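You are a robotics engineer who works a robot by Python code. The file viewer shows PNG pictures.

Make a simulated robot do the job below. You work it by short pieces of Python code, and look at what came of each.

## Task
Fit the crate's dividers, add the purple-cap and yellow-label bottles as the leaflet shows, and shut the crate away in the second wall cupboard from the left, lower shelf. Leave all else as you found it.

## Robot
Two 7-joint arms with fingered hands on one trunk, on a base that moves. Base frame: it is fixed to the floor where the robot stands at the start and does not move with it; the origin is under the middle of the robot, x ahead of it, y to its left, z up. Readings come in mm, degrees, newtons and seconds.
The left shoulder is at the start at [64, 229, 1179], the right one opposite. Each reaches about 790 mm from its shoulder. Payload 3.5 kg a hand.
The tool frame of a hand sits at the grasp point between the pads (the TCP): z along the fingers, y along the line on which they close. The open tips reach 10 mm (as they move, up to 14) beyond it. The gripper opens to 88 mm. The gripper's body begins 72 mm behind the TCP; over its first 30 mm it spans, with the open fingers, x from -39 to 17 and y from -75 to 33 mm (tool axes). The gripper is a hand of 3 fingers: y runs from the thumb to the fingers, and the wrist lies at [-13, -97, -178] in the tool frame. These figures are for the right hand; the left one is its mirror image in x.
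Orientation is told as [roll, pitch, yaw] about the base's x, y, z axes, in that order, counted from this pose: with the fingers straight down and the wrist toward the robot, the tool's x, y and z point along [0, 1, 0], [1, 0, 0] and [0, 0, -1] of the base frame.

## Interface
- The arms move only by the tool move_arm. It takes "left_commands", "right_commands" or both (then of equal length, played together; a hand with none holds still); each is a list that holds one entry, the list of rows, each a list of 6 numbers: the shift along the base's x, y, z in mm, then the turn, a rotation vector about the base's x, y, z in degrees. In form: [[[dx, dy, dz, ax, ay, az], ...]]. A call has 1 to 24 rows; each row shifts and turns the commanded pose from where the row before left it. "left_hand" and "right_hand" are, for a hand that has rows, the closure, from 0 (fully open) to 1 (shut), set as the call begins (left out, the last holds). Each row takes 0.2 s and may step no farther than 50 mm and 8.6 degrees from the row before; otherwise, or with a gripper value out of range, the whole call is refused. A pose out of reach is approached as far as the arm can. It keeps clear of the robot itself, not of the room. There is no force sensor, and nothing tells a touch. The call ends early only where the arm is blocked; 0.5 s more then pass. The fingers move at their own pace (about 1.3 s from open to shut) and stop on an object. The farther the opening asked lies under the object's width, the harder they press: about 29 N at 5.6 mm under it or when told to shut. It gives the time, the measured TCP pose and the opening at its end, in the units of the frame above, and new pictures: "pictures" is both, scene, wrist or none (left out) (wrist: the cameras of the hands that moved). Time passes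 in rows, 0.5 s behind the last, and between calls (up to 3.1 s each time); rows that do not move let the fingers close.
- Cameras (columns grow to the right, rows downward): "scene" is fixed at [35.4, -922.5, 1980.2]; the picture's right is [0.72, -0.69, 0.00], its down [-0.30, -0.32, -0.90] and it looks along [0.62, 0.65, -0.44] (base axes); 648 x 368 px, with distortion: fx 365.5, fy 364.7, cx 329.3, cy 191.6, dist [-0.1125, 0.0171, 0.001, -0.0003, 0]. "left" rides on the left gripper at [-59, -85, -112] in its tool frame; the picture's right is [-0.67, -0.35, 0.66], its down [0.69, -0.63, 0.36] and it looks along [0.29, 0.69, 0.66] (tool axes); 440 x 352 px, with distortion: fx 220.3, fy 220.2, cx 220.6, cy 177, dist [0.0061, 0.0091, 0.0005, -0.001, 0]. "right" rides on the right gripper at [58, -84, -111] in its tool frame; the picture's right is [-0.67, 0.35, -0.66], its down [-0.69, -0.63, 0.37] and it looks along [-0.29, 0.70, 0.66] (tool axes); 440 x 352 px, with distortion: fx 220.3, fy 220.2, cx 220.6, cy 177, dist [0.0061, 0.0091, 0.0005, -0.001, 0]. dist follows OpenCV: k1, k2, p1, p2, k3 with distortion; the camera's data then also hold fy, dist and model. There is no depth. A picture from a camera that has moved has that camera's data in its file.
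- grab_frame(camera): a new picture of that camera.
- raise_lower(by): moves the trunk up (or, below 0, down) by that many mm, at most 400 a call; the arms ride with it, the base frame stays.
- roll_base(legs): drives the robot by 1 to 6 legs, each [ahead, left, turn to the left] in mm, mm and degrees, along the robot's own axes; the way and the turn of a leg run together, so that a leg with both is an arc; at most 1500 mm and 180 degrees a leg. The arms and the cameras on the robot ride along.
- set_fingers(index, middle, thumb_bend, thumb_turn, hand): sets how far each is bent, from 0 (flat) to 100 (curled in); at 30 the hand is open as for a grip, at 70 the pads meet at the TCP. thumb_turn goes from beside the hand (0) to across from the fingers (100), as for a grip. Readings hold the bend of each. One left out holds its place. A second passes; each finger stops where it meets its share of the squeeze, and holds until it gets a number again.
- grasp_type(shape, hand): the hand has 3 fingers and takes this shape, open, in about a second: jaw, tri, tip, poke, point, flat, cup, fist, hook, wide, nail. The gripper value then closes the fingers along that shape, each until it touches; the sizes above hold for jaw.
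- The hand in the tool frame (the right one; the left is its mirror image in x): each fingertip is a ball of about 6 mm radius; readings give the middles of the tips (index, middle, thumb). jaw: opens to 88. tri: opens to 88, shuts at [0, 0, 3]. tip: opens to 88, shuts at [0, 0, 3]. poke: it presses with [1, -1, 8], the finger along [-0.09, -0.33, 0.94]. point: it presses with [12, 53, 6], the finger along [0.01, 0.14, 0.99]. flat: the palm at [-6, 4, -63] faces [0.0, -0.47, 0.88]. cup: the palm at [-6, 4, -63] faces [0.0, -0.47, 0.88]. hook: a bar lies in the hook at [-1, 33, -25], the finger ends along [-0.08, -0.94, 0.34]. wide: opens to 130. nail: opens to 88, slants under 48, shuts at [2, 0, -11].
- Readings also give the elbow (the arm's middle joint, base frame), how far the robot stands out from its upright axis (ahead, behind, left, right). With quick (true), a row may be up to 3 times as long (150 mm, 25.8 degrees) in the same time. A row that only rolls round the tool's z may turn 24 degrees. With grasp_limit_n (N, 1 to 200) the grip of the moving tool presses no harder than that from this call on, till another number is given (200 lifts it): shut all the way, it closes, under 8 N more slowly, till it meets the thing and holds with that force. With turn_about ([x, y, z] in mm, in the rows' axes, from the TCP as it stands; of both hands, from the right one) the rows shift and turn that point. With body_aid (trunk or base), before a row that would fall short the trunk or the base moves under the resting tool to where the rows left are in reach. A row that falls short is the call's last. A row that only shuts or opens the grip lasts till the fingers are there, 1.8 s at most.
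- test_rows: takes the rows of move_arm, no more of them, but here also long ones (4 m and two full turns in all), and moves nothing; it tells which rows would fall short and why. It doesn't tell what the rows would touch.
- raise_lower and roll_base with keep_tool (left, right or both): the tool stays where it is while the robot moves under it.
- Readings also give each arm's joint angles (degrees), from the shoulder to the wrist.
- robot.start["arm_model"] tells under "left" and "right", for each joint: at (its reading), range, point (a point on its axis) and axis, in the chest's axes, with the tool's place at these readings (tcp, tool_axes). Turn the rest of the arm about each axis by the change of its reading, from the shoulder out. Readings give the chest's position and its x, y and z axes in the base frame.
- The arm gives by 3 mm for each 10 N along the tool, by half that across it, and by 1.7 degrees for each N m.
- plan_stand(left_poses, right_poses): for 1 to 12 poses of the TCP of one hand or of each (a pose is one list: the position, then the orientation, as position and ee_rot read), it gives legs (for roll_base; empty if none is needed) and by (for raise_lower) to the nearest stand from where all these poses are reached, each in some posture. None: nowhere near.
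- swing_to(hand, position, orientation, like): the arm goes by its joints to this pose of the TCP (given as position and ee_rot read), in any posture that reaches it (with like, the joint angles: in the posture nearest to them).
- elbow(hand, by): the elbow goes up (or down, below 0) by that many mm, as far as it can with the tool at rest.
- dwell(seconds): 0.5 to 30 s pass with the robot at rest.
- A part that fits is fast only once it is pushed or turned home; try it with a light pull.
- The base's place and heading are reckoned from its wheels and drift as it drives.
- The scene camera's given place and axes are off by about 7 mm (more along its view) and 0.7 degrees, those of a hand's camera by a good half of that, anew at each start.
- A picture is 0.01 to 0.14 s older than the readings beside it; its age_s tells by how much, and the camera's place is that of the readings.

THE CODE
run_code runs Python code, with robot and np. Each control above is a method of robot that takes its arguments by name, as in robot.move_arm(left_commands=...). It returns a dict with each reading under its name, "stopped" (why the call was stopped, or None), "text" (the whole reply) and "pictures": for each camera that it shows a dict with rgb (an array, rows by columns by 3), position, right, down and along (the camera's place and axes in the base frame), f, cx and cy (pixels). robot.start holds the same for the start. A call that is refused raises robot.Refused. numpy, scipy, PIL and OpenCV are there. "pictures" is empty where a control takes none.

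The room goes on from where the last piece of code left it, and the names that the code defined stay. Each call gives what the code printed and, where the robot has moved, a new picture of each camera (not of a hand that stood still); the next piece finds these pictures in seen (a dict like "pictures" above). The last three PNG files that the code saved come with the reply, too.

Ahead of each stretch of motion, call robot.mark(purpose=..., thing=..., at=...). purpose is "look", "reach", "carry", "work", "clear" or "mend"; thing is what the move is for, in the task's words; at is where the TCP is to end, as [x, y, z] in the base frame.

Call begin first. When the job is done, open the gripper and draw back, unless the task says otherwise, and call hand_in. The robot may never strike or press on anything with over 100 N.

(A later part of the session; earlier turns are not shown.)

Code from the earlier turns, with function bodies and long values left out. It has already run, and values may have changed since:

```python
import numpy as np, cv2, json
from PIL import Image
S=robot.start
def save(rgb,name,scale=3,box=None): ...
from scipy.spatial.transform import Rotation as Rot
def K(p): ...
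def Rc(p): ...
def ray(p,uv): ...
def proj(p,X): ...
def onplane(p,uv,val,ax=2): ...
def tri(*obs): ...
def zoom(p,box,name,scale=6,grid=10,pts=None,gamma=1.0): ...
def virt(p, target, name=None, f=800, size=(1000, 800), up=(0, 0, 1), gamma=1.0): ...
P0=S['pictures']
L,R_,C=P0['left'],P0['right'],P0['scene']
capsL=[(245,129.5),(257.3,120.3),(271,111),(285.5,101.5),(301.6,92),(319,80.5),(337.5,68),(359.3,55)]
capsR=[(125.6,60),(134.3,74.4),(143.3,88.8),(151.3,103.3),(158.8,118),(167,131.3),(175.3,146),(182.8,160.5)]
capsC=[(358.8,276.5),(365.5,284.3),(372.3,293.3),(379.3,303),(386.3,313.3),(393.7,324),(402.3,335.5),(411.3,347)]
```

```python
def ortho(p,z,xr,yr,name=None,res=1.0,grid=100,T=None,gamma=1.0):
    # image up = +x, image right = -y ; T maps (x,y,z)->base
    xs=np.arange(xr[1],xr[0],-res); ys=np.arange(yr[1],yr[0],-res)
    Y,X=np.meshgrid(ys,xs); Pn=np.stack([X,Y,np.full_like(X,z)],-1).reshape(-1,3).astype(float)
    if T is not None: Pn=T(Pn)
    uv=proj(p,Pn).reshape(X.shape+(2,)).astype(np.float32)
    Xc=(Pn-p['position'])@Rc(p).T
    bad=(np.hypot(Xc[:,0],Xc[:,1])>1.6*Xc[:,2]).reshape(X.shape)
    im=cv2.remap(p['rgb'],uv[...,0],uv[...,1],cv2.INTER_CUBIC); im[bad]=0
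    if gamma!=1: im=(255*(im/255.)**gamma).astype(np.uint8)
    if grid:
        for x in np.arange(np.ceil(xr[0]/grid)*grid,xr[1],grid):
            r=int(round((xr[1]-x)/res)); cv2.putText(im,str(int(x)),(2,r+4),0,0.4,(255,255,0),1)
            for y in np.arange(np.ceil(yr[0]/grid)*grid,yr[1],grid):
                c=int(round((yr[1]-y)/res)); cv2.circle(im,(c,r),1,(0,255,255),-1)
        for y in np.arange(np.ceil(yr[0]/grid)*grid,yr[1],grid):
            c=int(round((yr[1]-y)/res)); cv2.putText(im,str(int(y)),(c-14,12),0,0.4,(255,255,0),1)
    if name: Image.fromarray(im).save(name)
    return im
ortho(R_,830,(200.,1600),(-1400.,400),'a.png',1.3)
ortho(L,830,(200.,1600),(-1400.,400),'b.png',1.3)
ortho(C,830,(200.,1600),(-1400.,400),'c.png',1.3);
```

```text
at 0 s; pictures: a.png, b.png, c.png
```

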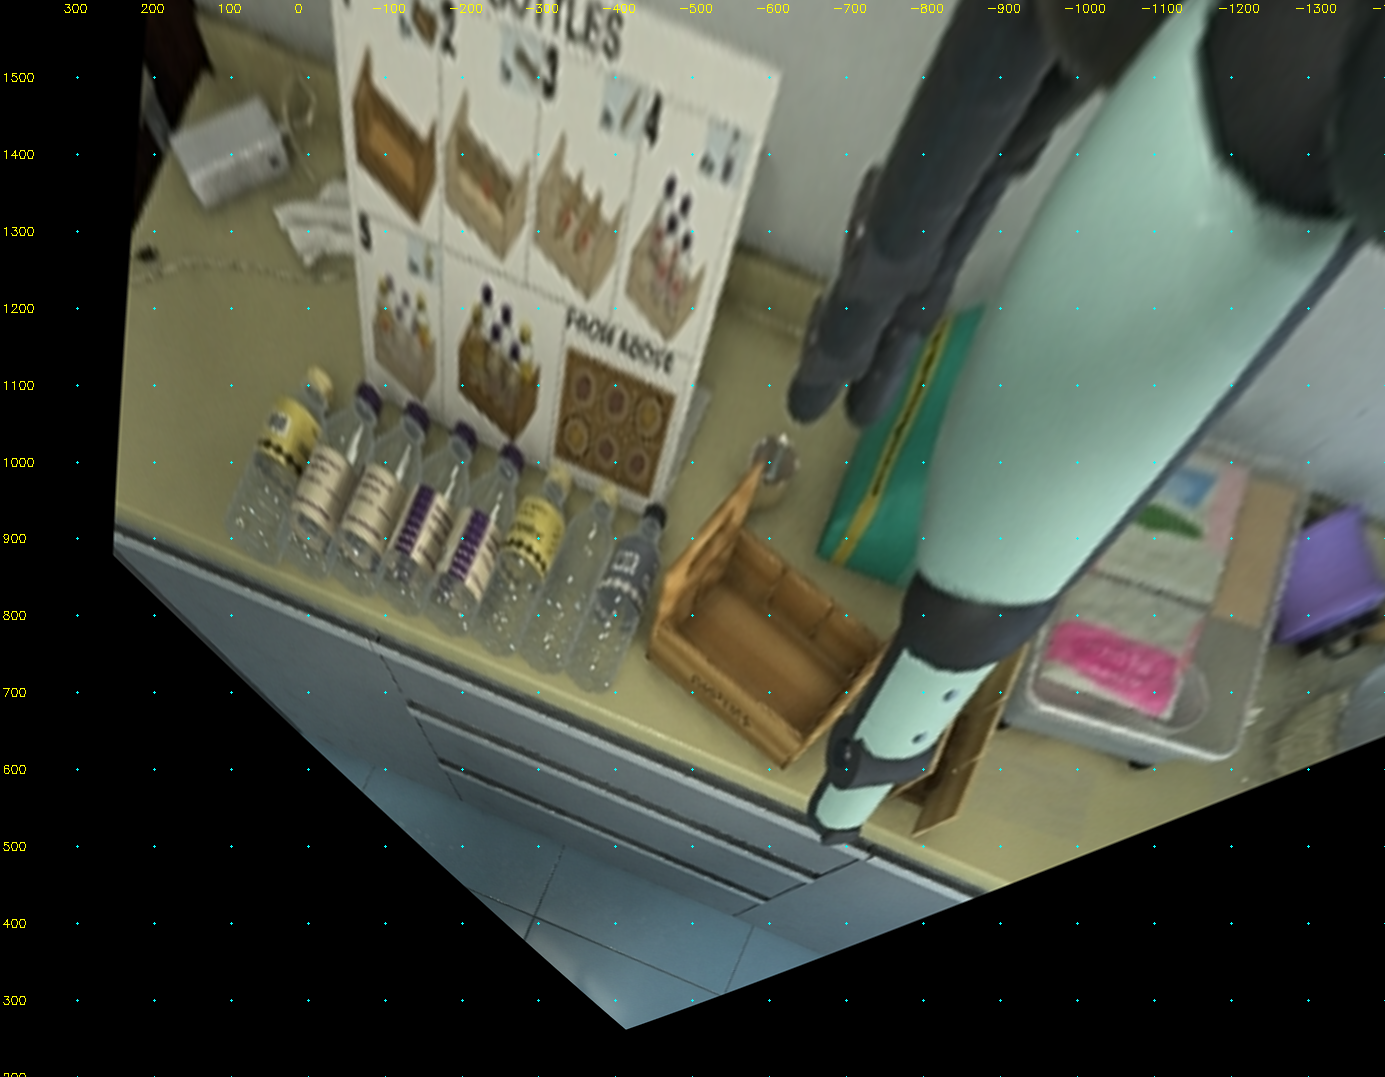

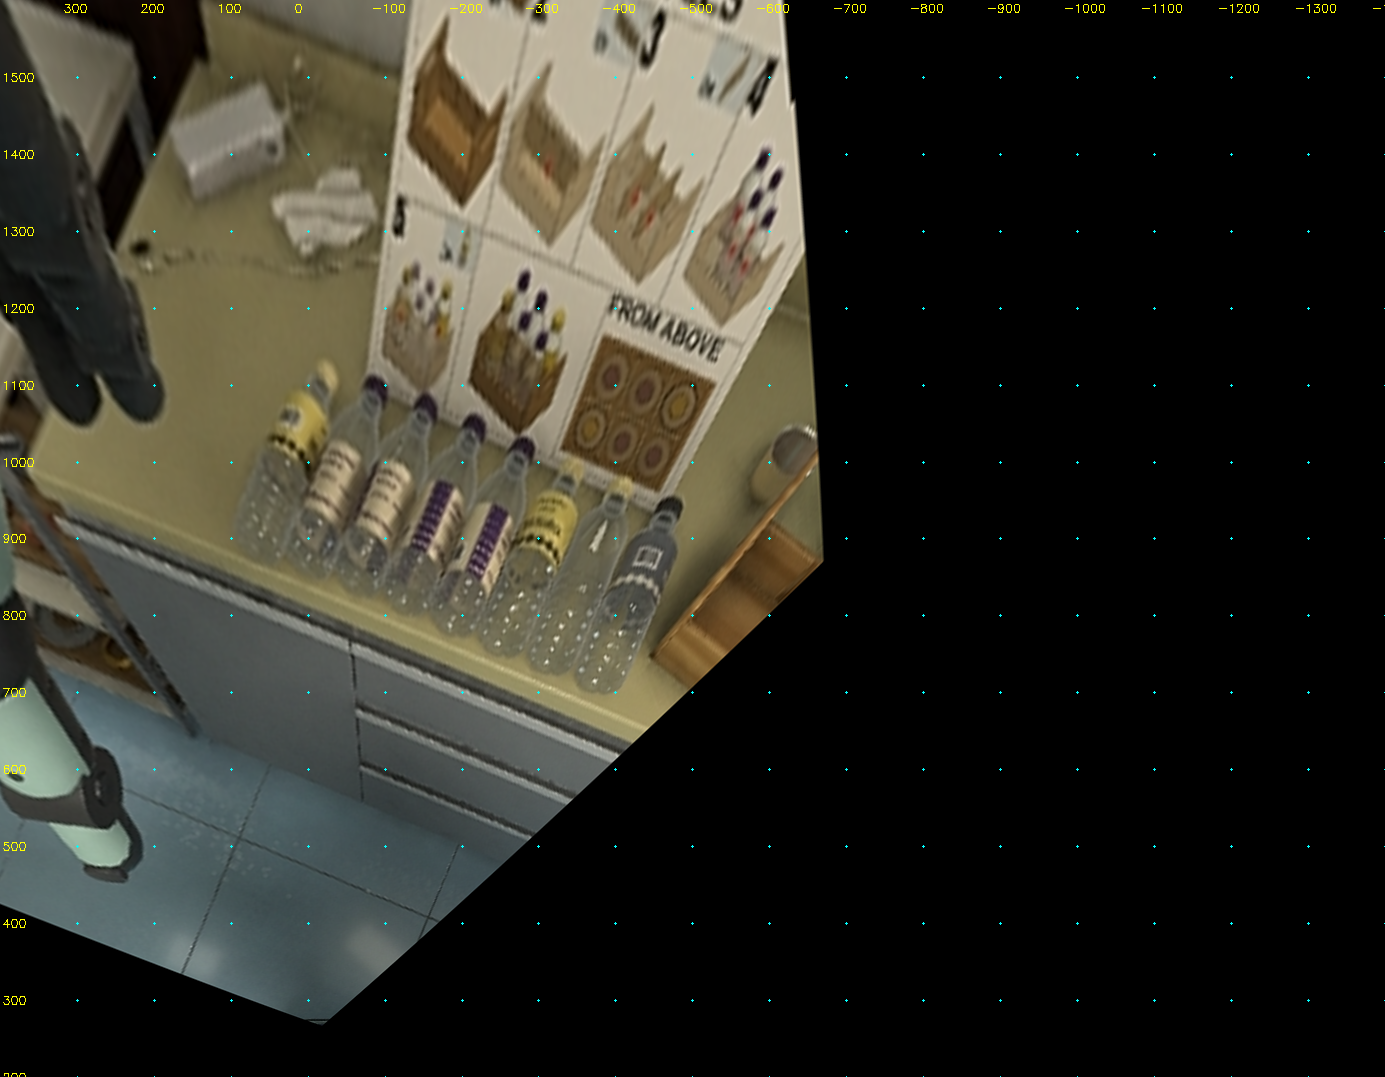

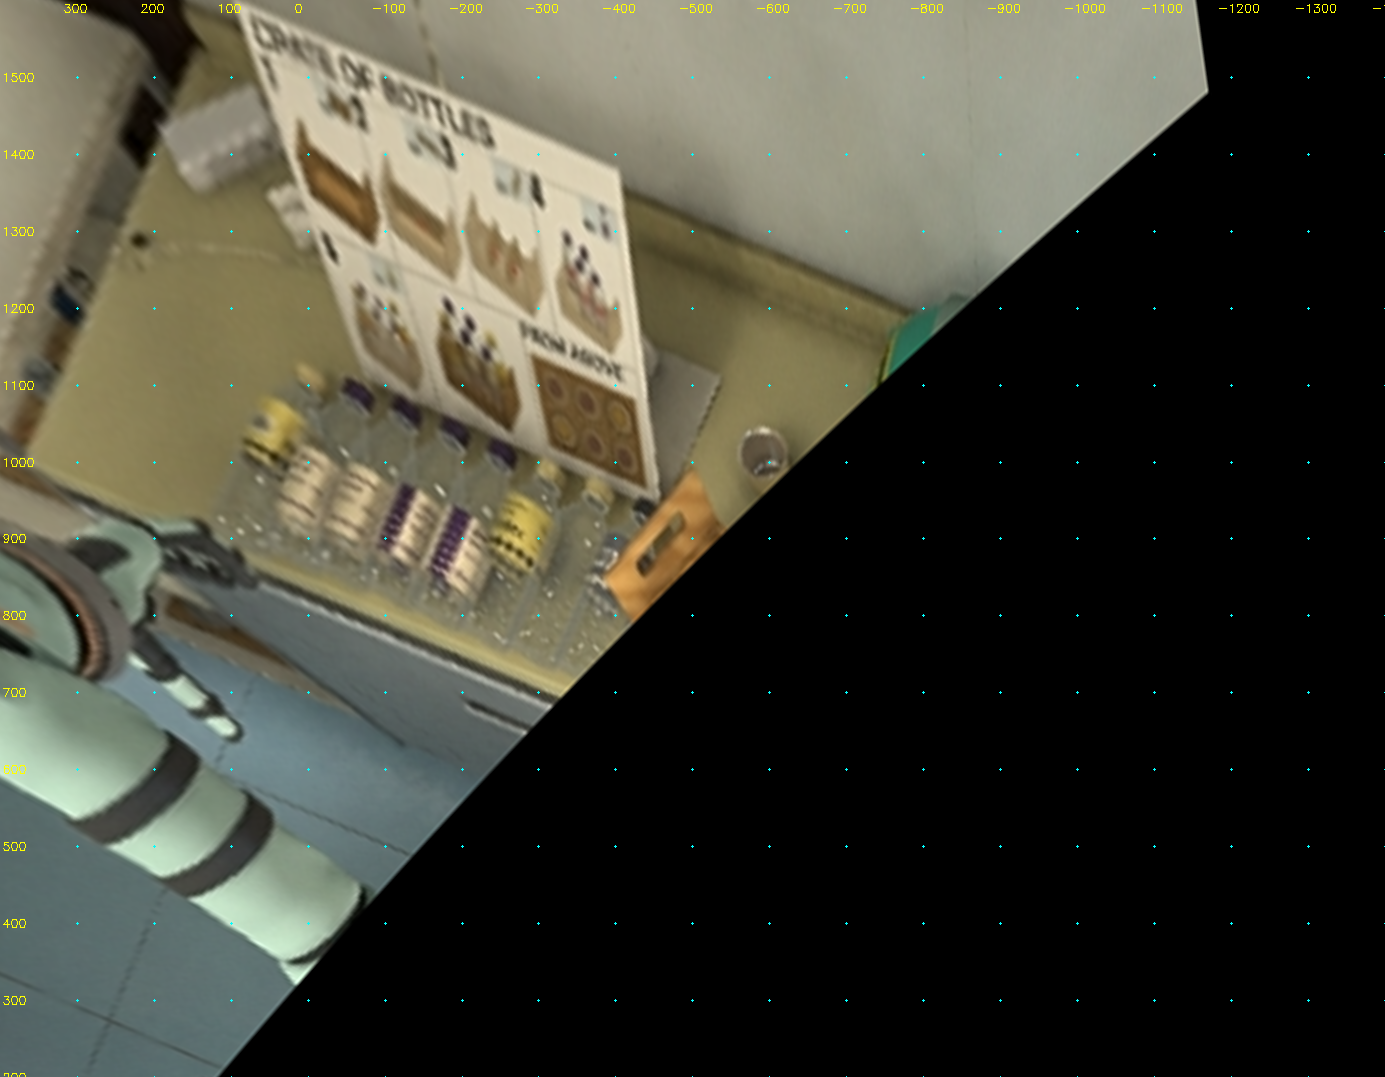

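```python
zoom(P0['left'],(0,0,110,90),'a.png',9,gamma=0.7)
zoom(P0['right'],(330,0,440,170),'b.png',7)
zoom(P0['scene'],(330,0,648,330),'c.png',4,grid=20)
```

```text
at 0 s; pictures: a.png, b.png, c.png
```

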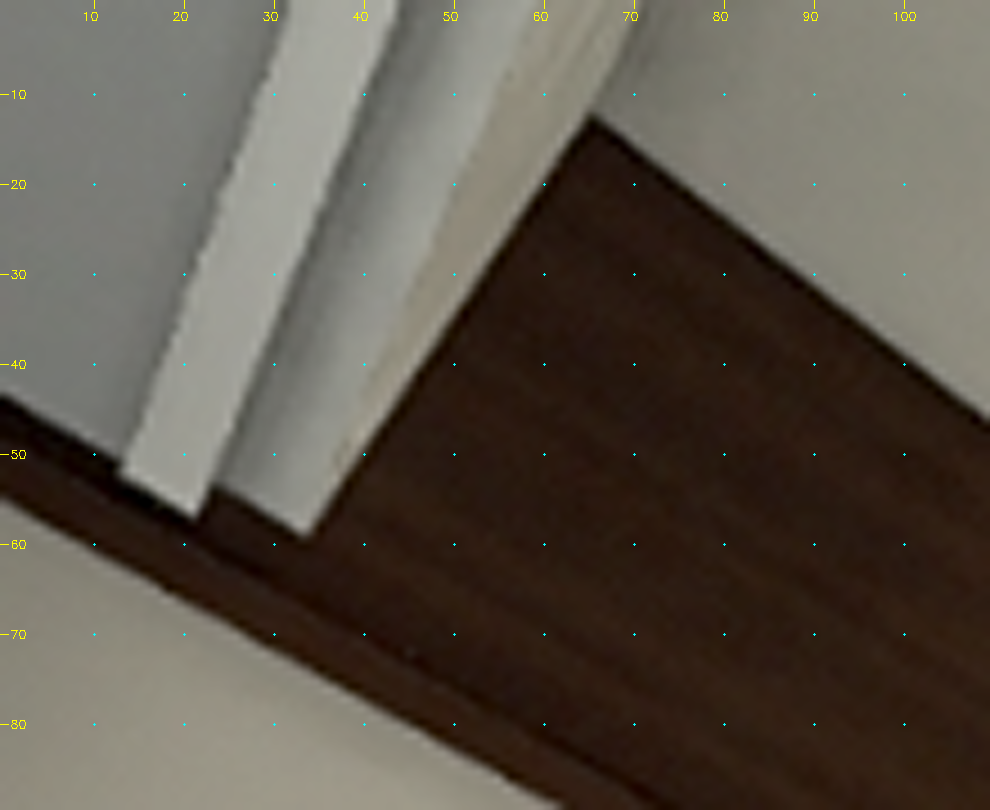

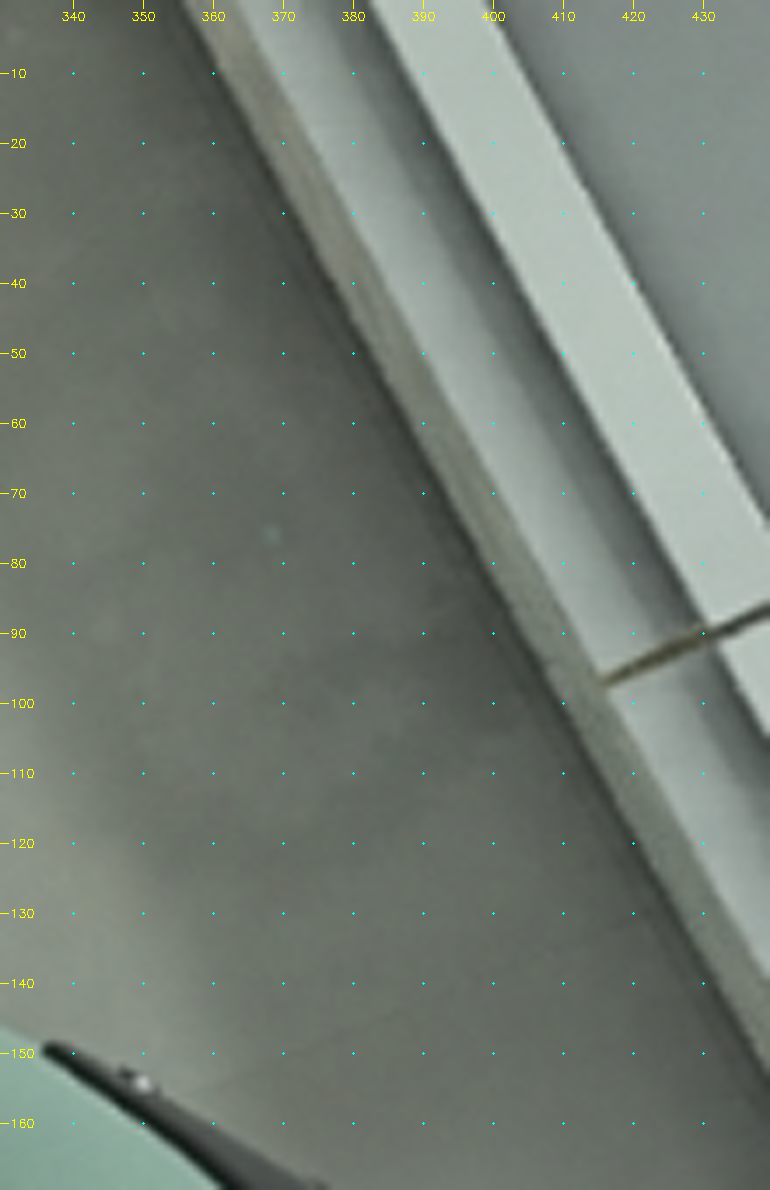

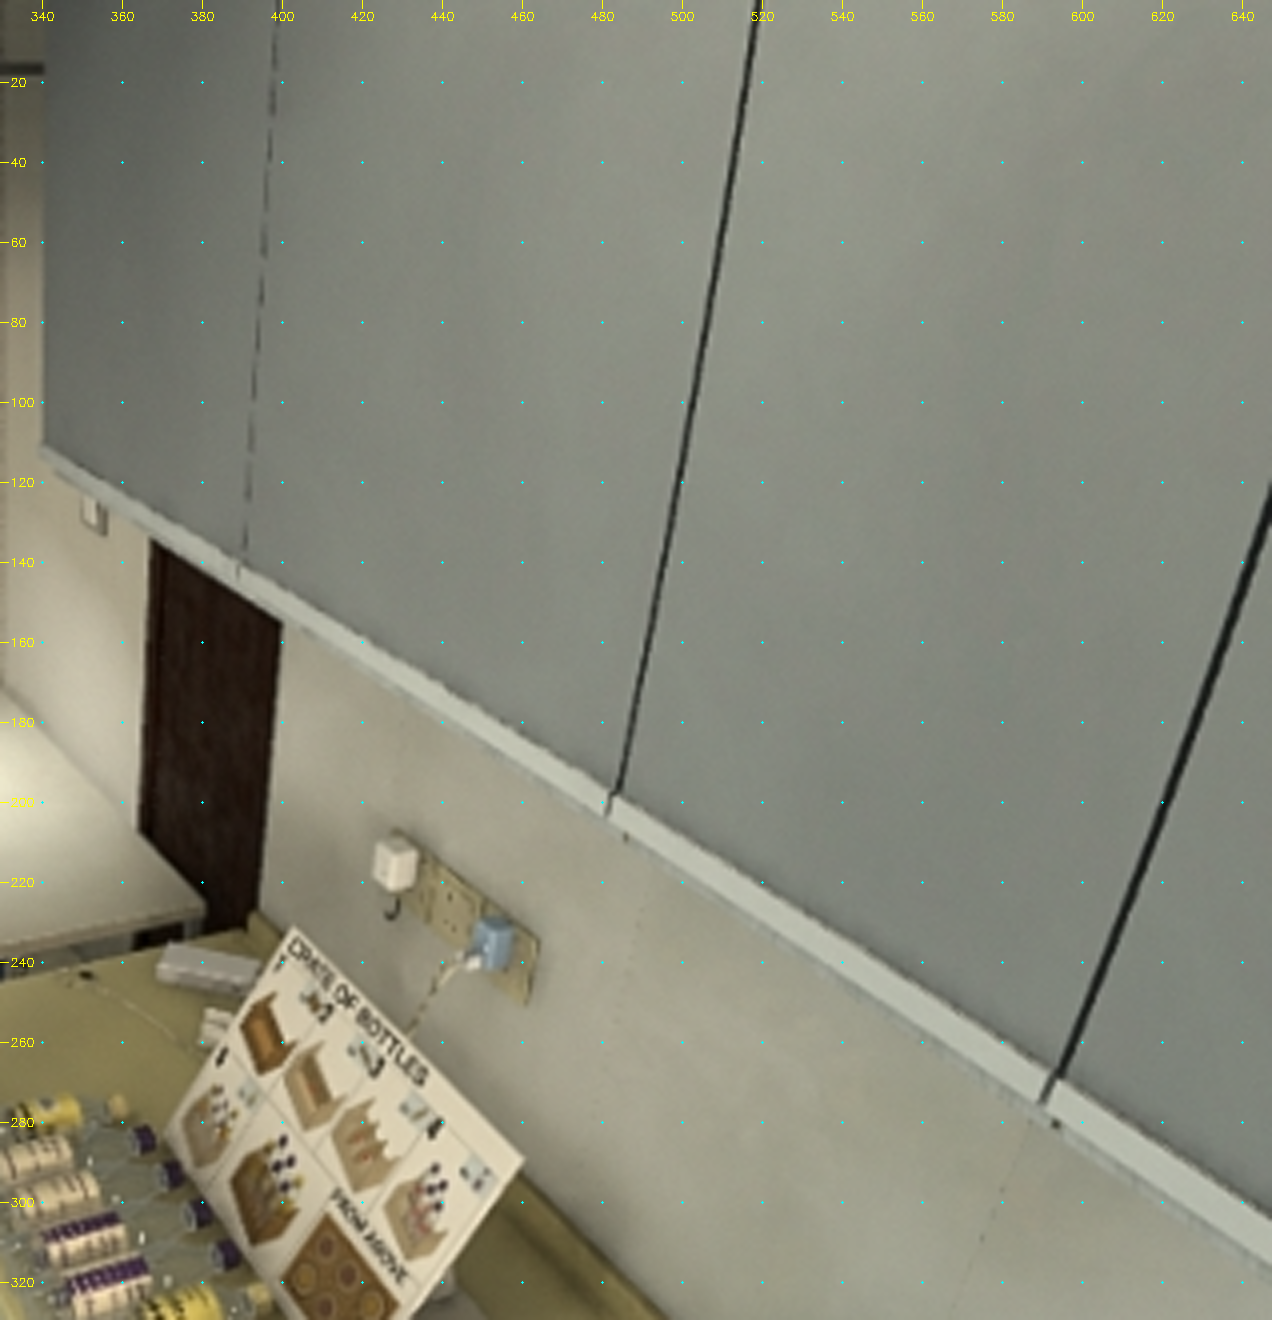

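```python
TH=np.radians(-23.6)
RW=Rot.from_euler('z',TH).as_matrix()   # counter frame -> base
def toC(X): return (np.array(X,float)@RW).round(1)
def toB(X): return np.array(X,float)@RW.T
def ppl(p,uv,val,ax):
    o,d=ray(p,uv); o=o@RW; d=d@RW; return (o+d*(val-o[ax])/d[ax]).round(1)
X,e=tri((L,(21.5,57)),(C,(340,114.5)));print(X,toC(X),e)
X,e=tri((L,(13,52)),(C,(340,111.5)));print(X,toC(X),e)
for uv in [(389,145),(481,204),(589.5,275.5)]:
    X,e=tri((R_,(431,90.5)),(C,uv));print(uv,X,toC(X),e)
for uv in [(486,209),(593.5,280.5)]:
    X,e=tri((R_,(415.5,97.3)),(C,uv));print(uv,X,toC(X),e)
print(toC([0,0,0]), toC([741,-440,835]))
for uv in [(340,114.5),(389,145),(481,204),(589.5,275.5),(648,316)]: print(ppl(C,uv,1540,2))
```

```text
[1221.2  254.7 1561.3] [1017.1  722.3 1561.3] [2.2, 2.2]
[1215.8  251.2 1578.4] [1013.5  716.9 1578.4] [3.9, 3.9]
(389, 145) [ 664.1 -482.  1619.7] [ 801.5 -175.8 1619.7] [99.9, 99.9]
(481, 204) [ 853.3 -615.8 1550.4] [1028.5 -222.7 1550.4] [9.0, 9.0]
(589.5, 275.5) [ 999.3 -799.1 1489.6] [1235.6 -332.2 1489.6] [113.8, 113.8]
(486, 209) [ 873.6 -623.9 1529.9] [1050.3 -222.  1529.9] [10.4, 10.4]
(593.5, 280.5) [1032.1 -812.6 1461.1] [1271.1 -331.4 1461.1] [112.5, 112.5]
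[0. 0. 0.] [ 855.2 -106.5  835. ]
[1046.9  793.9 1540. ]
[1051.3  307.  1540. ]
[1054.5 -191.8 1540. ]
[1058.  -509.9 1540. ]
[1057.3 -630.6 1540. ]
at 0 s; pictures: none, as the robot has not moved
```

```python
from scipy.optimize import least_squares
AM=S['arm_model']
R0=np.array([[0,1,0],[1,0,0],[0,0,-1]],float).T
def rpy2R(rpy): return Rot.from_euler('xyz',rpy,degrees=True).as_matrix()@R0
def R2rpy(R): return Rot.from_matrix(R@R0.T).as_euler('xyz',degrees=True)
def rod(a,t):
    Kx=np.array([[0,-a[2],a[1]],[a[2],0,-a[0]],[-a[1],a[0],0]]); return np.eye(3)+np.sin(t)*Kx+(1-np.cos(t))*Kx@Kx
MD={}
for h in AM:
    m=AM[h]; ax=np.array(m['axis']); ax/=np.linalg.norm(ax,axis=1)[:,None]
    Rt=np.array(m['tool_axes']).T; u,s,vt=np.linalg.svd(Rt)
    MD[h]=dict(at=np.array(m['at']),rng=np.array(m['range']),pt=np.array(m['point']),ax=ax,tcp=np.array(m['tcp']),Rt=u@vt)
def fk(h,q,full=False):
    m=MD[h]; R=np.eye(3); t=np.zeros(3); pts=[]; axs=[]
    for i in range(7):
        pts.append(R@m['pt'][i]+t); axs.append(R@m['ax'][i])
        Ri=rod(m['ax'][i],np.radians(q[i]-m['at'][i])); ti=m['pt'][i]-Ri@m['pt'][i]
        t=R@ti+t; R=R@Ri
    p=R@m['tcp']+t; Rt=R@m['Rt']
    return (p,Rt,np.array(pts),np.array(axs)) if full else (p,Rt)
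def chest(r): return np.array(r['chest position']),np.array(r['chest axes']).T
def ik(h,p,R,q0,ch,it=60,margin=3):
    cp,cR=ch; pc=cR.T@(np.array(p)-cp); Rq=cR.T@R; q=np.array(q0,float); rg=MD[h]['rng']
    for k in range(it):
        pp,RR,pts,axs=fk(h,q,True)
        e=np.r_[pc-pp,200*Rot.from_matrix(Rq@RR.T).as_rotvec()]
        if np.linalg.norm(e)<0.3: break
        J=np.vstack([np.cross(axs,pp-pts).T,200*axs.T])
        free=np.ones(7,bool)
        for _ in range(3):
            Jf=J*free; dq=Jf.T@np.linalg.solve(Jf@Jf.T+100*np.eye(6),e); dq=np.degrees(dq)
            hit=((q<=rg[:,0]+margin+1e-6)&(dq<0))|((q>=rg[:,1]-margin-1e-6)&(dq>0))
            if not (hit&free).any(): break
            free&=~hit
        n=np.abs(dq).max()
        if n>15: dq*=15/n
        q=np.clip(q+dq,rg[:,0]+margin,rg[:,1]-margin)
    pp,RR,pts,axs=fk(h,q,True)
    e=np.r_[pc-pp,200*Rot.from_matrix(Rq@RR.T).as_rotvec()]
    return q,np.linalg.norm(e),pts@cR.T+cp
for h in ['left','right']:
    cp,cR=chest(S); p,R=fk(h,S[h+'_joint angles']); print(cR@p+cp,R2rpy(cR@R))
    for q6 in [0,60,90,120,150,164]:
        q=MD[h]['at'].copy(); q[5]=q6; p,R,pts,axs=fk(h,q,True); print(q6,np.degrees(np.arccos(axs[4]@axs[6])).round(0),end='; ')
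    p,R,pts,axs=fk(h,MD[h]['at'],True); print((pts-p)@R, axs[6]@R)
for z in [0,200,300,400]: print(onplane(L,(432,347),z))
zoom(L,(380,300,440,352),'a.png',10,gamma=0.6)
```

```text
[ 401.63372475  -27.15710477 1375.65204415] [-0.07991714 -0.05854385 -0.01263182]
0 0.0; 60 51.0; 90 76.0; 120 97.0; 150 114.0; 164 118.0; [[ 200.70004195 -349.88116695  231.34649808]
 [ 256.81692777 -337.20930648  196.06804746]
 [ 266.73402631 -293.86798669  117.45665416]
 [ 261.60460941 -188.61935466  -67.32501305]
 [ 189.78622154 -151.09584057 -118.79670482]
 [  12.65215284  -96.96130203 -177.80969866]
 [  12.66438281  -63.82842465 -133.89247781]] [-4.08534278e-05 -6.01773735e-01 -7.98666620e-01]
[ 397.17836639 -400.06160102 1394.65574672] [-0.0398107  -0.16553122  0.0222055 ]
0 0.0; 60 51.0; 90 76.0; 120 97.0; 150 114.0; 164 118.0; [[ 227.92102523 -345.88086926  249.80602582]
 [ 170.17792589 -326.16373304  221.27903829]
 [  92.8197914  -299.71690569  182.86257892]
 [ -72.95277603 -226.9410279    71.1674246 ]
 [ -72.29131843 -181.4150901   -13.22120888]
 [ -12.66512216  -96.80980912 -177.8045712 ]
 [ -12.6421146   -63.72453761 -133.93950218]] [-6.09711793e-05  6.01887124e-01  7.98581171e-01]
[219.23266199  80.9648686    0.        ]
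[232.75834597  58.24876206 200.        ]
[239.52118797  46.89070879 300.        ]
[246.28402996  35.53265551 400.        ]
at 0 s; pictures: a.png
```

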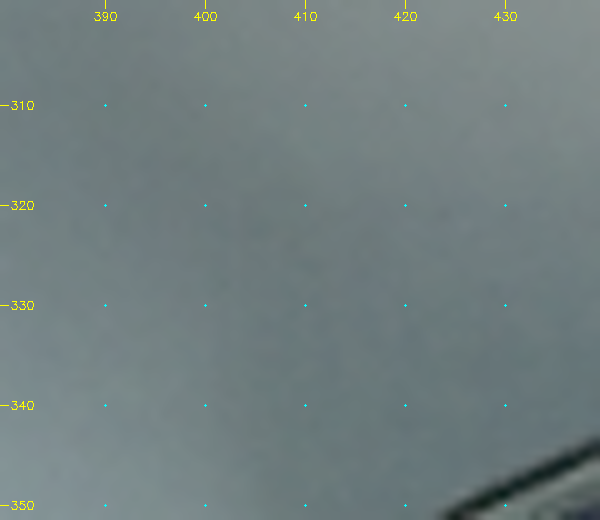

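```python
LAST=S
def show(r,keys=('left','right')):
    global LAST
    LAST=r
    print('t',r['t'],'stopped',r['stopped'])
    for h in keys:
        R=RW.T@rpy2R(r[h+'_ee_rot'])
        print(h,'C',toC(r[h+'_position']),'gap',r[h+'_finger_gap'],'z',R[:,2].round(3),'y',R[:,1].round(3),'q',r[h+'_joint angles'],'elbow',toC(r[h+'_elbow']))
def leg_to(u,v,hd=-23.6):
    x,y,h=LAST['robot x, y, heading']; d=toB([u,v,0])[:2]-[x,y]; th=np.radians(hd-h)
    a=np.radians(h)+th/2; Rm=np.array([[np.cos(a),np.sin(a)],[-np.sin(a),np.cos(a)]])
    l=Rm@d/np.sinc(th/2/np.pi); return [float(l[0]),float(l[1]),float(np.degrees(th))]
lg=leg_to(430,-120); print(lg)
robot.mark(purpose='reach',thing="the crate's dividers",at=[float(x) for x in toB([830,-523,1392])])
r=robot.roll_base(legs=[lg]); show(r); print(r['text'])
print(toC(r['robot x, y, heading'][:2]+[0]))
def grab(c):
    return robot.grab_frame(camera=c)['pictures'][c]
P1={c:grab(c) for c in ['left','right','scene']}
save(P1['left']['rgb'],'a.png',3); save(P1['right']['rgb'],'b.png',3)
```

```text
[397.77927975448785, -208.60966478882727, -23.700000000000006]
t 3.3 stopped None
left C [ 829.9 -141.5 1372.7] gap 87.5 z [-0.002  0.002 -1.   ] y [ 1.     0.017 -0.002] q [157.6, 39.6, -89.3, 72.8, -104.7, 115.7, -152.5] elbow [ 631.6  120.7 1442. ]
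right C [ 833.2 -514.6 1392. ] gap 87.7 z [-0.     0.002 -1.   ] y [1.    0.016 0.   ] q [129.7, 89.9, -56.7, 77.0, 158.5, -152.5, 83.7] elbow [ 603.1 -592.3 1325.3]
t: 3.3
left_position: [703.8, -461.9, 1372.7]
left_ee_rot: [0.1, 0.1, -22.6]
left_finger_gap: 87.5
left_shape: jaw
left_bend: [30.0, 30.0, 30.0, 97.0]
left_fingertips: [[-5.0, 48.6, 1.7], [9.1, 50.1, 3.5], [-0.4, -49.9, 0.5]]
left_joint angles: [157.6, 39.6, -89.3, 72.8, -104.7, 115.7, -152.5]
left_elbow: [627.1, -142.3, 1442.0]
right_position: [557.5, -805.1, 1392.0]
right_ee_rot: [0.1, 0.0, -22.7]
right_finger_gap: 87.7
right_shape: jaw
right_bend: [30.0, 30.0, 30.0, 97.0]
right_fingertips: [[4.8, 49.6, 2.0], [-9.0, 50.4, 2.8], [-0.2, -50.1, 1.4]]
right_joint angles: [129.7, 89.9, -56.7, 77.0, 158.5, -152.5, 83.7]
right_elbow: [315.5, -784.2, 1325.3]
trunk travel left (down, up): [-225.0, 230.0]
robot x, y, heading: [341.1, -280.9, -22.7]
stands out: [469.0, 253.0, 299.0, 540.0]
chest position: [356.1, -287.7, 1148.3]
chest axes: [[0.9148, -0.3779, -0.1428], [0.382, 0.9241, 0.002], [0.1312, -0.0564, 0.9898]]
[ 425.  -120.8    0. ]
at 3 s; pictures: scene, right, left, a.png, b.png
```

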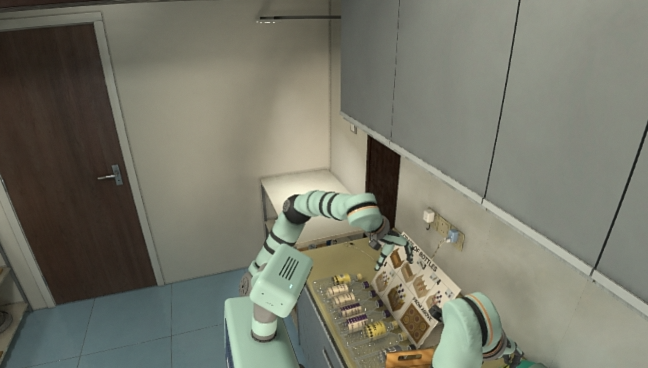

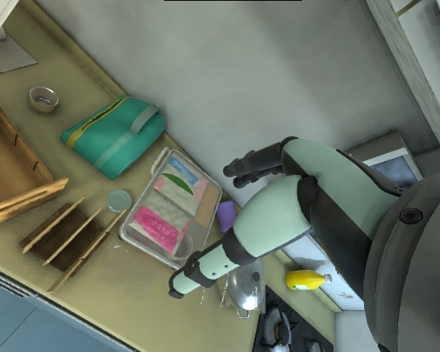

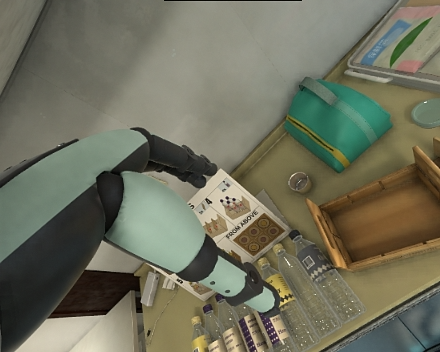

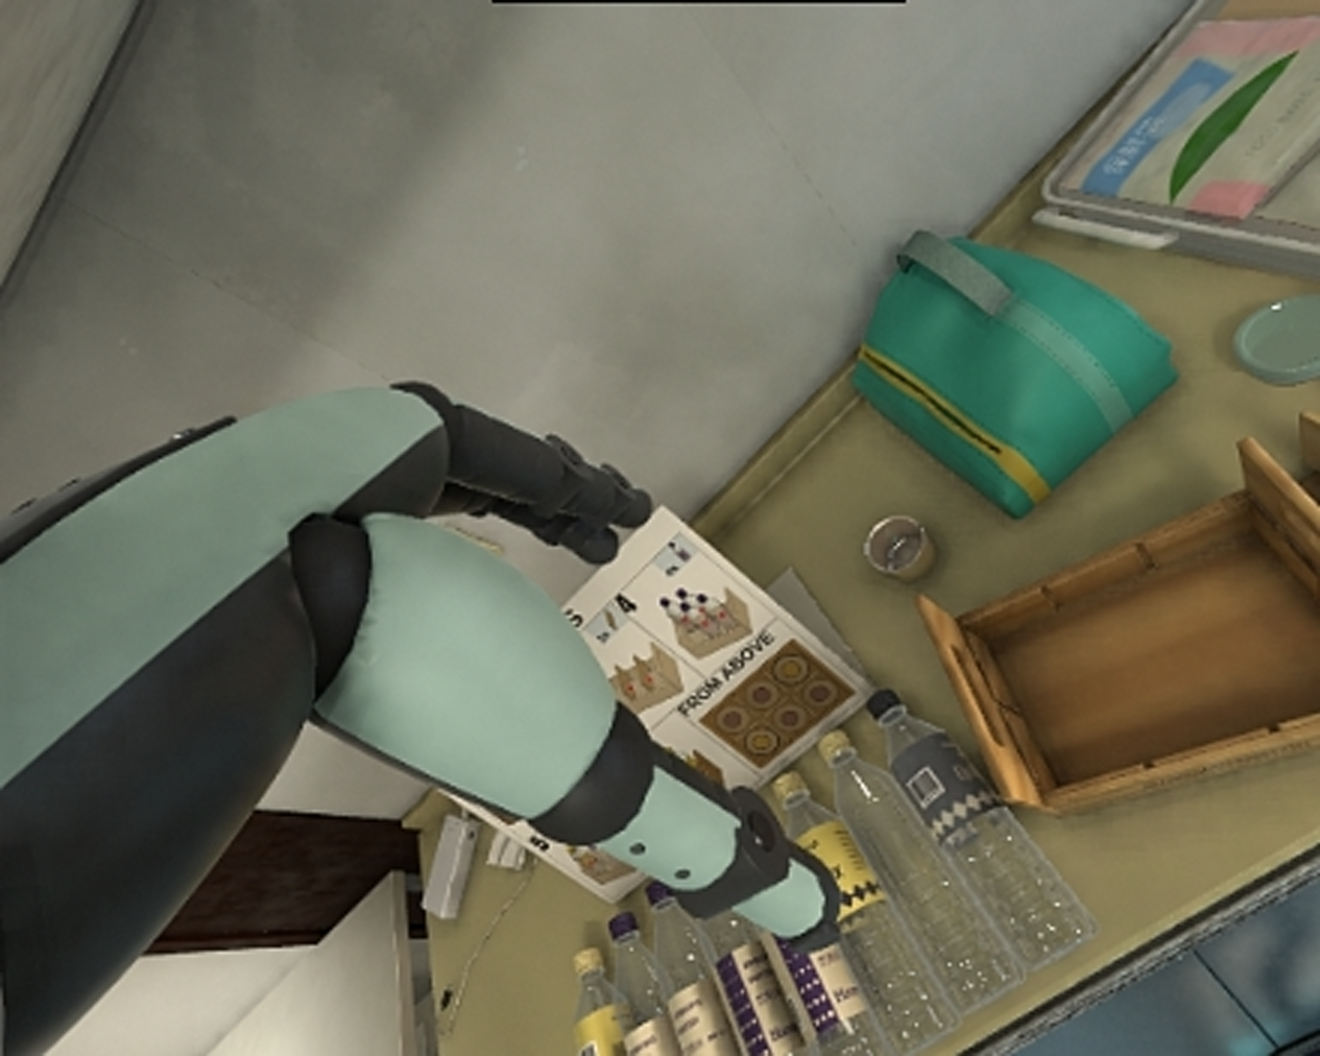

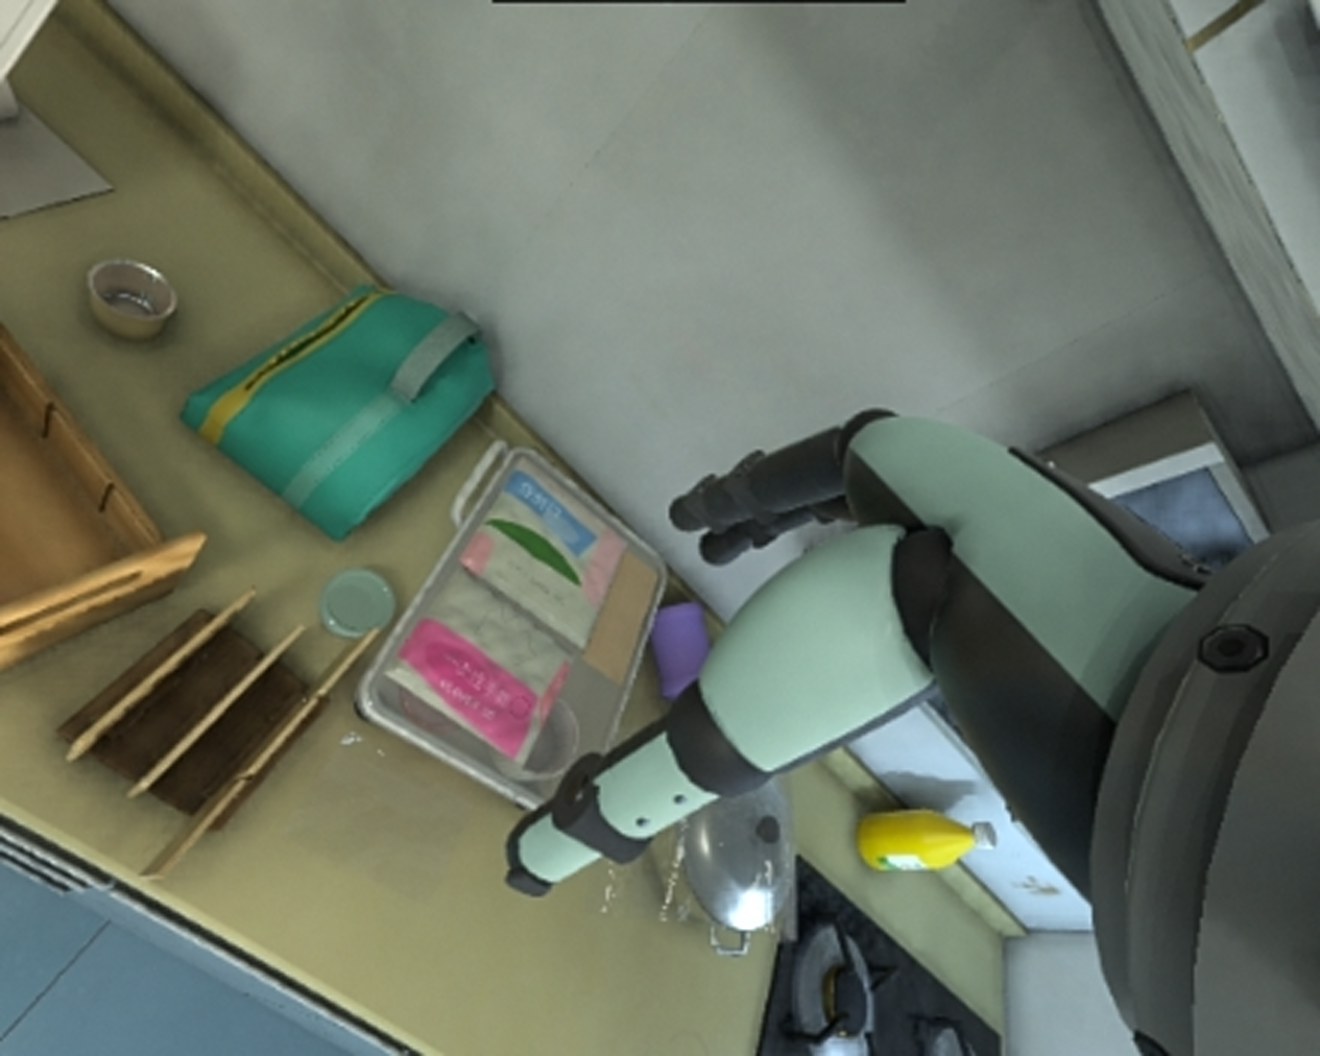

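```python
L1,R1=P1['left'],P1['right']
zoom(R1,(0,100,140,305),'a.png',6)
zoom(L1,(290,125,440,285),'b.png',8)
a=ortho(R1,830,(740.,1150),(-700.,0),None,0.6,50,T=toB); b=ortho(L1,830,(740.,1150),(-700.,0),None,0.6,50,T=toB)
Image.fromarray(np.vstack([a,b])).save('c.png')
print(toC(L1['position']),toC(R1['position']))
```

```text
[ 747.8 -201.9 1484.5] [ 747.7 -459.9 1502.5]
at 3 s; pictures: a.png, b.png, c.png
```

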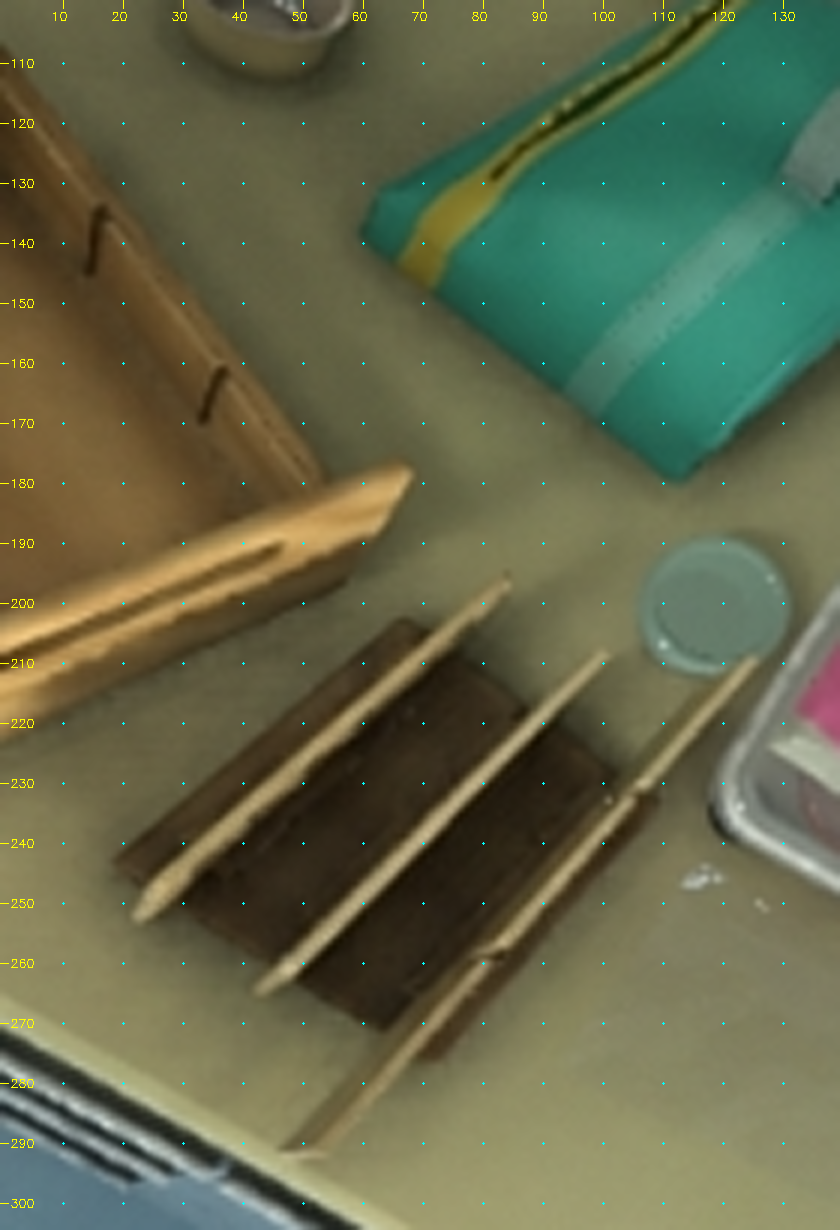

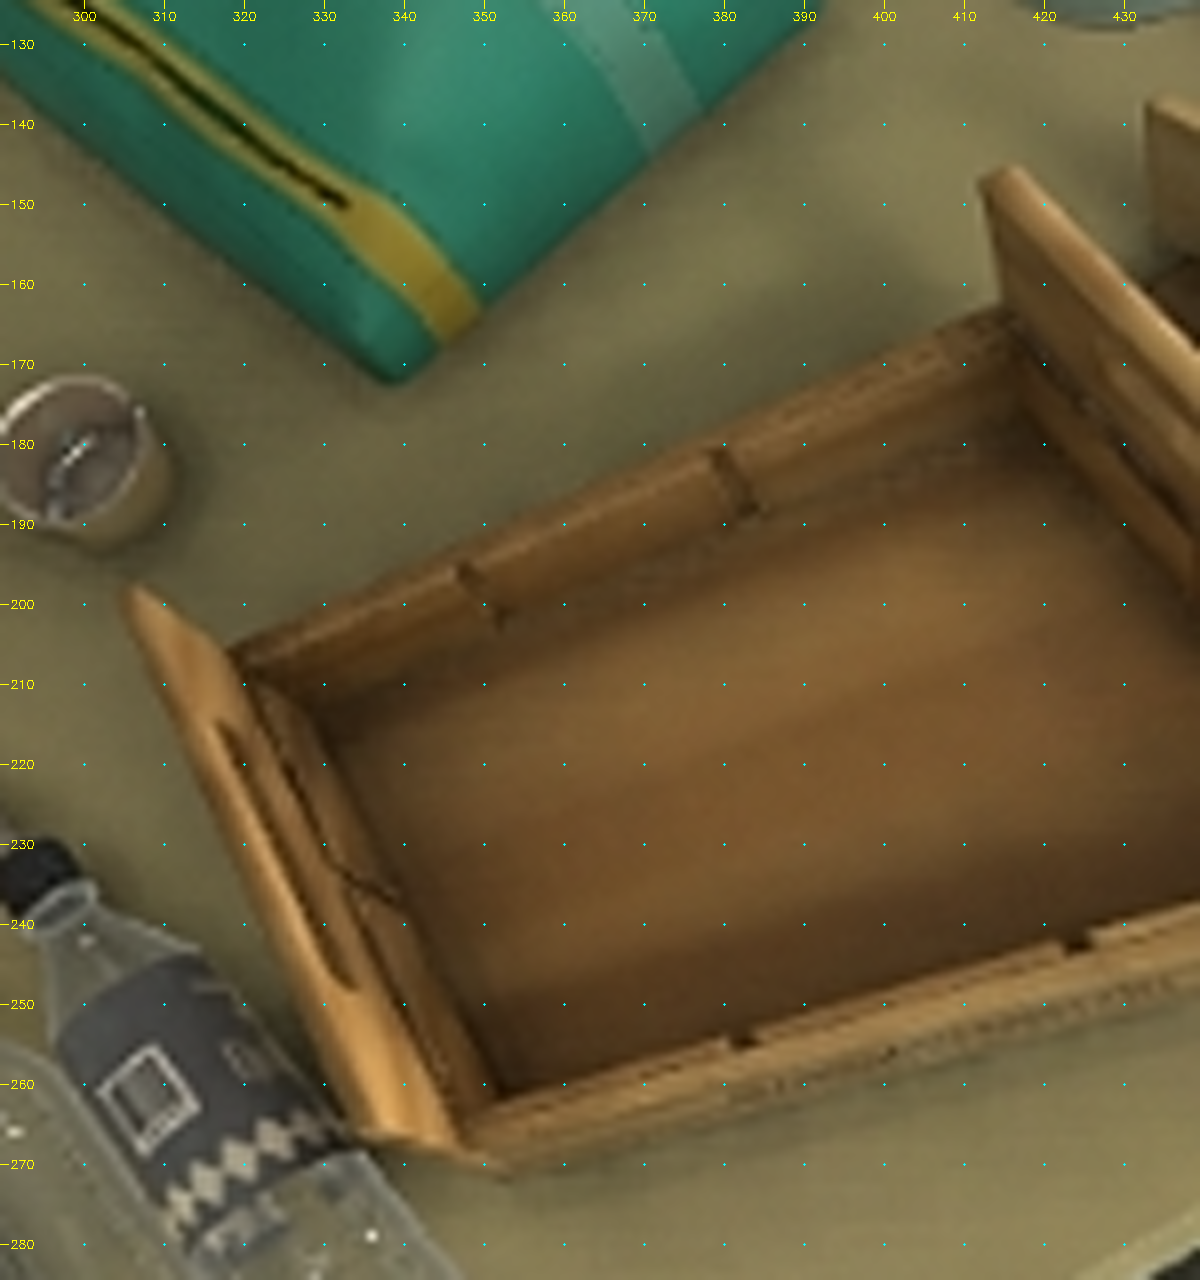

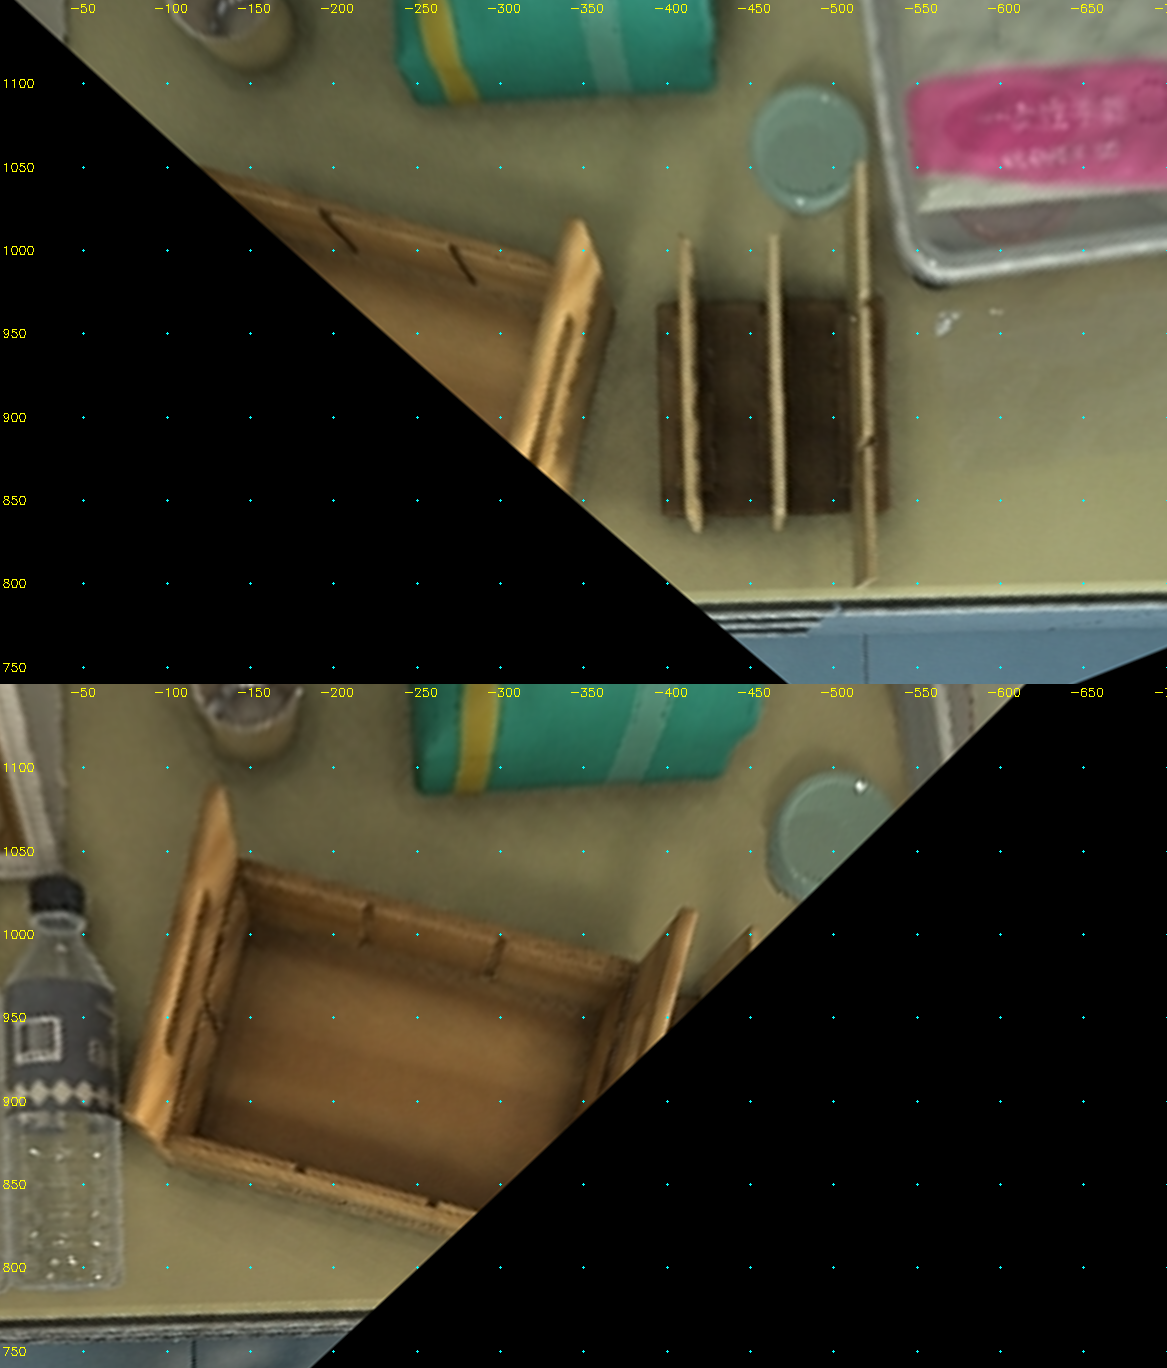

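```python
def triC(*o):
    X,e=tri(*o); return toC(X),e
print('end top far',triC((L1,(414,146.5)),(R1,(67,178))))
print('g1 top',triC((L1,(347.8,195.8)),(R1,(16.5,134.3))))
print('g2 top',triC((L1,(379.3,181.3)),(R1,(36.5,161))))
print('g1 bot',triC((L1,(352,202.5)),(R1,(14.5,145))))
print('g2 bot',triC((L1,(383.5,189)),(R1,(33.3,170))))
print('sd1 top far',triC((L1,(433.5,137)),(R1,(84,196.3))))
print('bag corner',triC((L1,(339,172.5)),(R1,(60,138.5))))
print('stand corner',triC((L1,(263.5,189.5)),(R1,(38,63))))
print('black cap',triC((L1,(293.5,234)),(L,(359.3,55)),(R_,(182.8,160.5)),(C,(411.3,347))))
print('long div near top',triC((R1,(53,292)),(R_,(212,309.5))))
print('long div near bot',triC((R1,(47,291)),(R_,(197,309.5))))
print('long div slot top',triC((R1,(82.5,258)),(R_,(225.3,292))))
print('long div slot2 top',triC((R1,(106,231.5)),(R_,(237.5,277))))
print('sd2 near top',triC((R1,(46.5,263)),(R_,(212,288.5))))
for z in (885,895,905):
  print(z,[ppl(R1,uv,z,2)[:2] for uv in [(84,196.3),(25,249),(100.3,208.5),(46.5,263),(125.3,209.3),(53,292)]])
```

```text
end top far (array([ 960.5, -369.4,  965.8]), [1.5, 1.5])
g1 top (array([ 992. , -219.7,  896.6]), [3.7, 3.7])
g2 top (array([ 972.6, -290.3,  900. ]), [2.8, 2.8])
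g1 bot (array([ 993.9, -216.5,  838.2]), [2.6, 2.6])
g2 bot (array([ 970.7, -289.9,  849.4]), [2.5, 2.5])
sd1 top far (array([ 970.3, -417.2,  920.9]), [1.2, 1.2])
bag corner (array([1086.3, -251.6,  832.4]), [2.0, 2.0])
stand corner (array([1235.5,  -30.6,  813.9]), [2.9, 2.9])
black cap (array([1009.9,  -47.5,  862.9]), [5.6, 3.6, 5.4, 4.6])
long div near top (array([ 796.7, -519.9,  890.7]), [1.8, 1.8])
long div near bot (array([ 797. , -518.3,  814.2]), [5.0, 5.0])
long div slot top (array([ 873. , -518.2,  887.7]), [3.1, 3.1])
long div slot2 top (array([ 947.2, -516.2,  890.9]), [3.3, 3.3])
sd2 near top (array([ 827.9, -470.7,  897.5]), [3.3, 3.3])
885 [array([ 985.4, -414.5]), array([ 831.7, -419.3]), array([ 987.1, -463.7]), array([ 831.8, -468.5]), array([1028. , -511.9]), array([ 798.4, -519.1])]
895 [array([ 981.6, -415.3]), array([ 830.4, -420. ]), array([ 983.2, -463.6]), array([ 830.4, -468.4]), array([1023.5, -511. ]), array([ 797.5, -518.1])]
905 [array([ 977.7, -416. ]), array([ 829. , -420.7]), array([ 979.3, -463.5]), array([ 829. , -468.2]), array([1018.9, -510.2]), array([ 796.7, -517.2])]
at 3 s; pictures: none, as the robot has not moved
```

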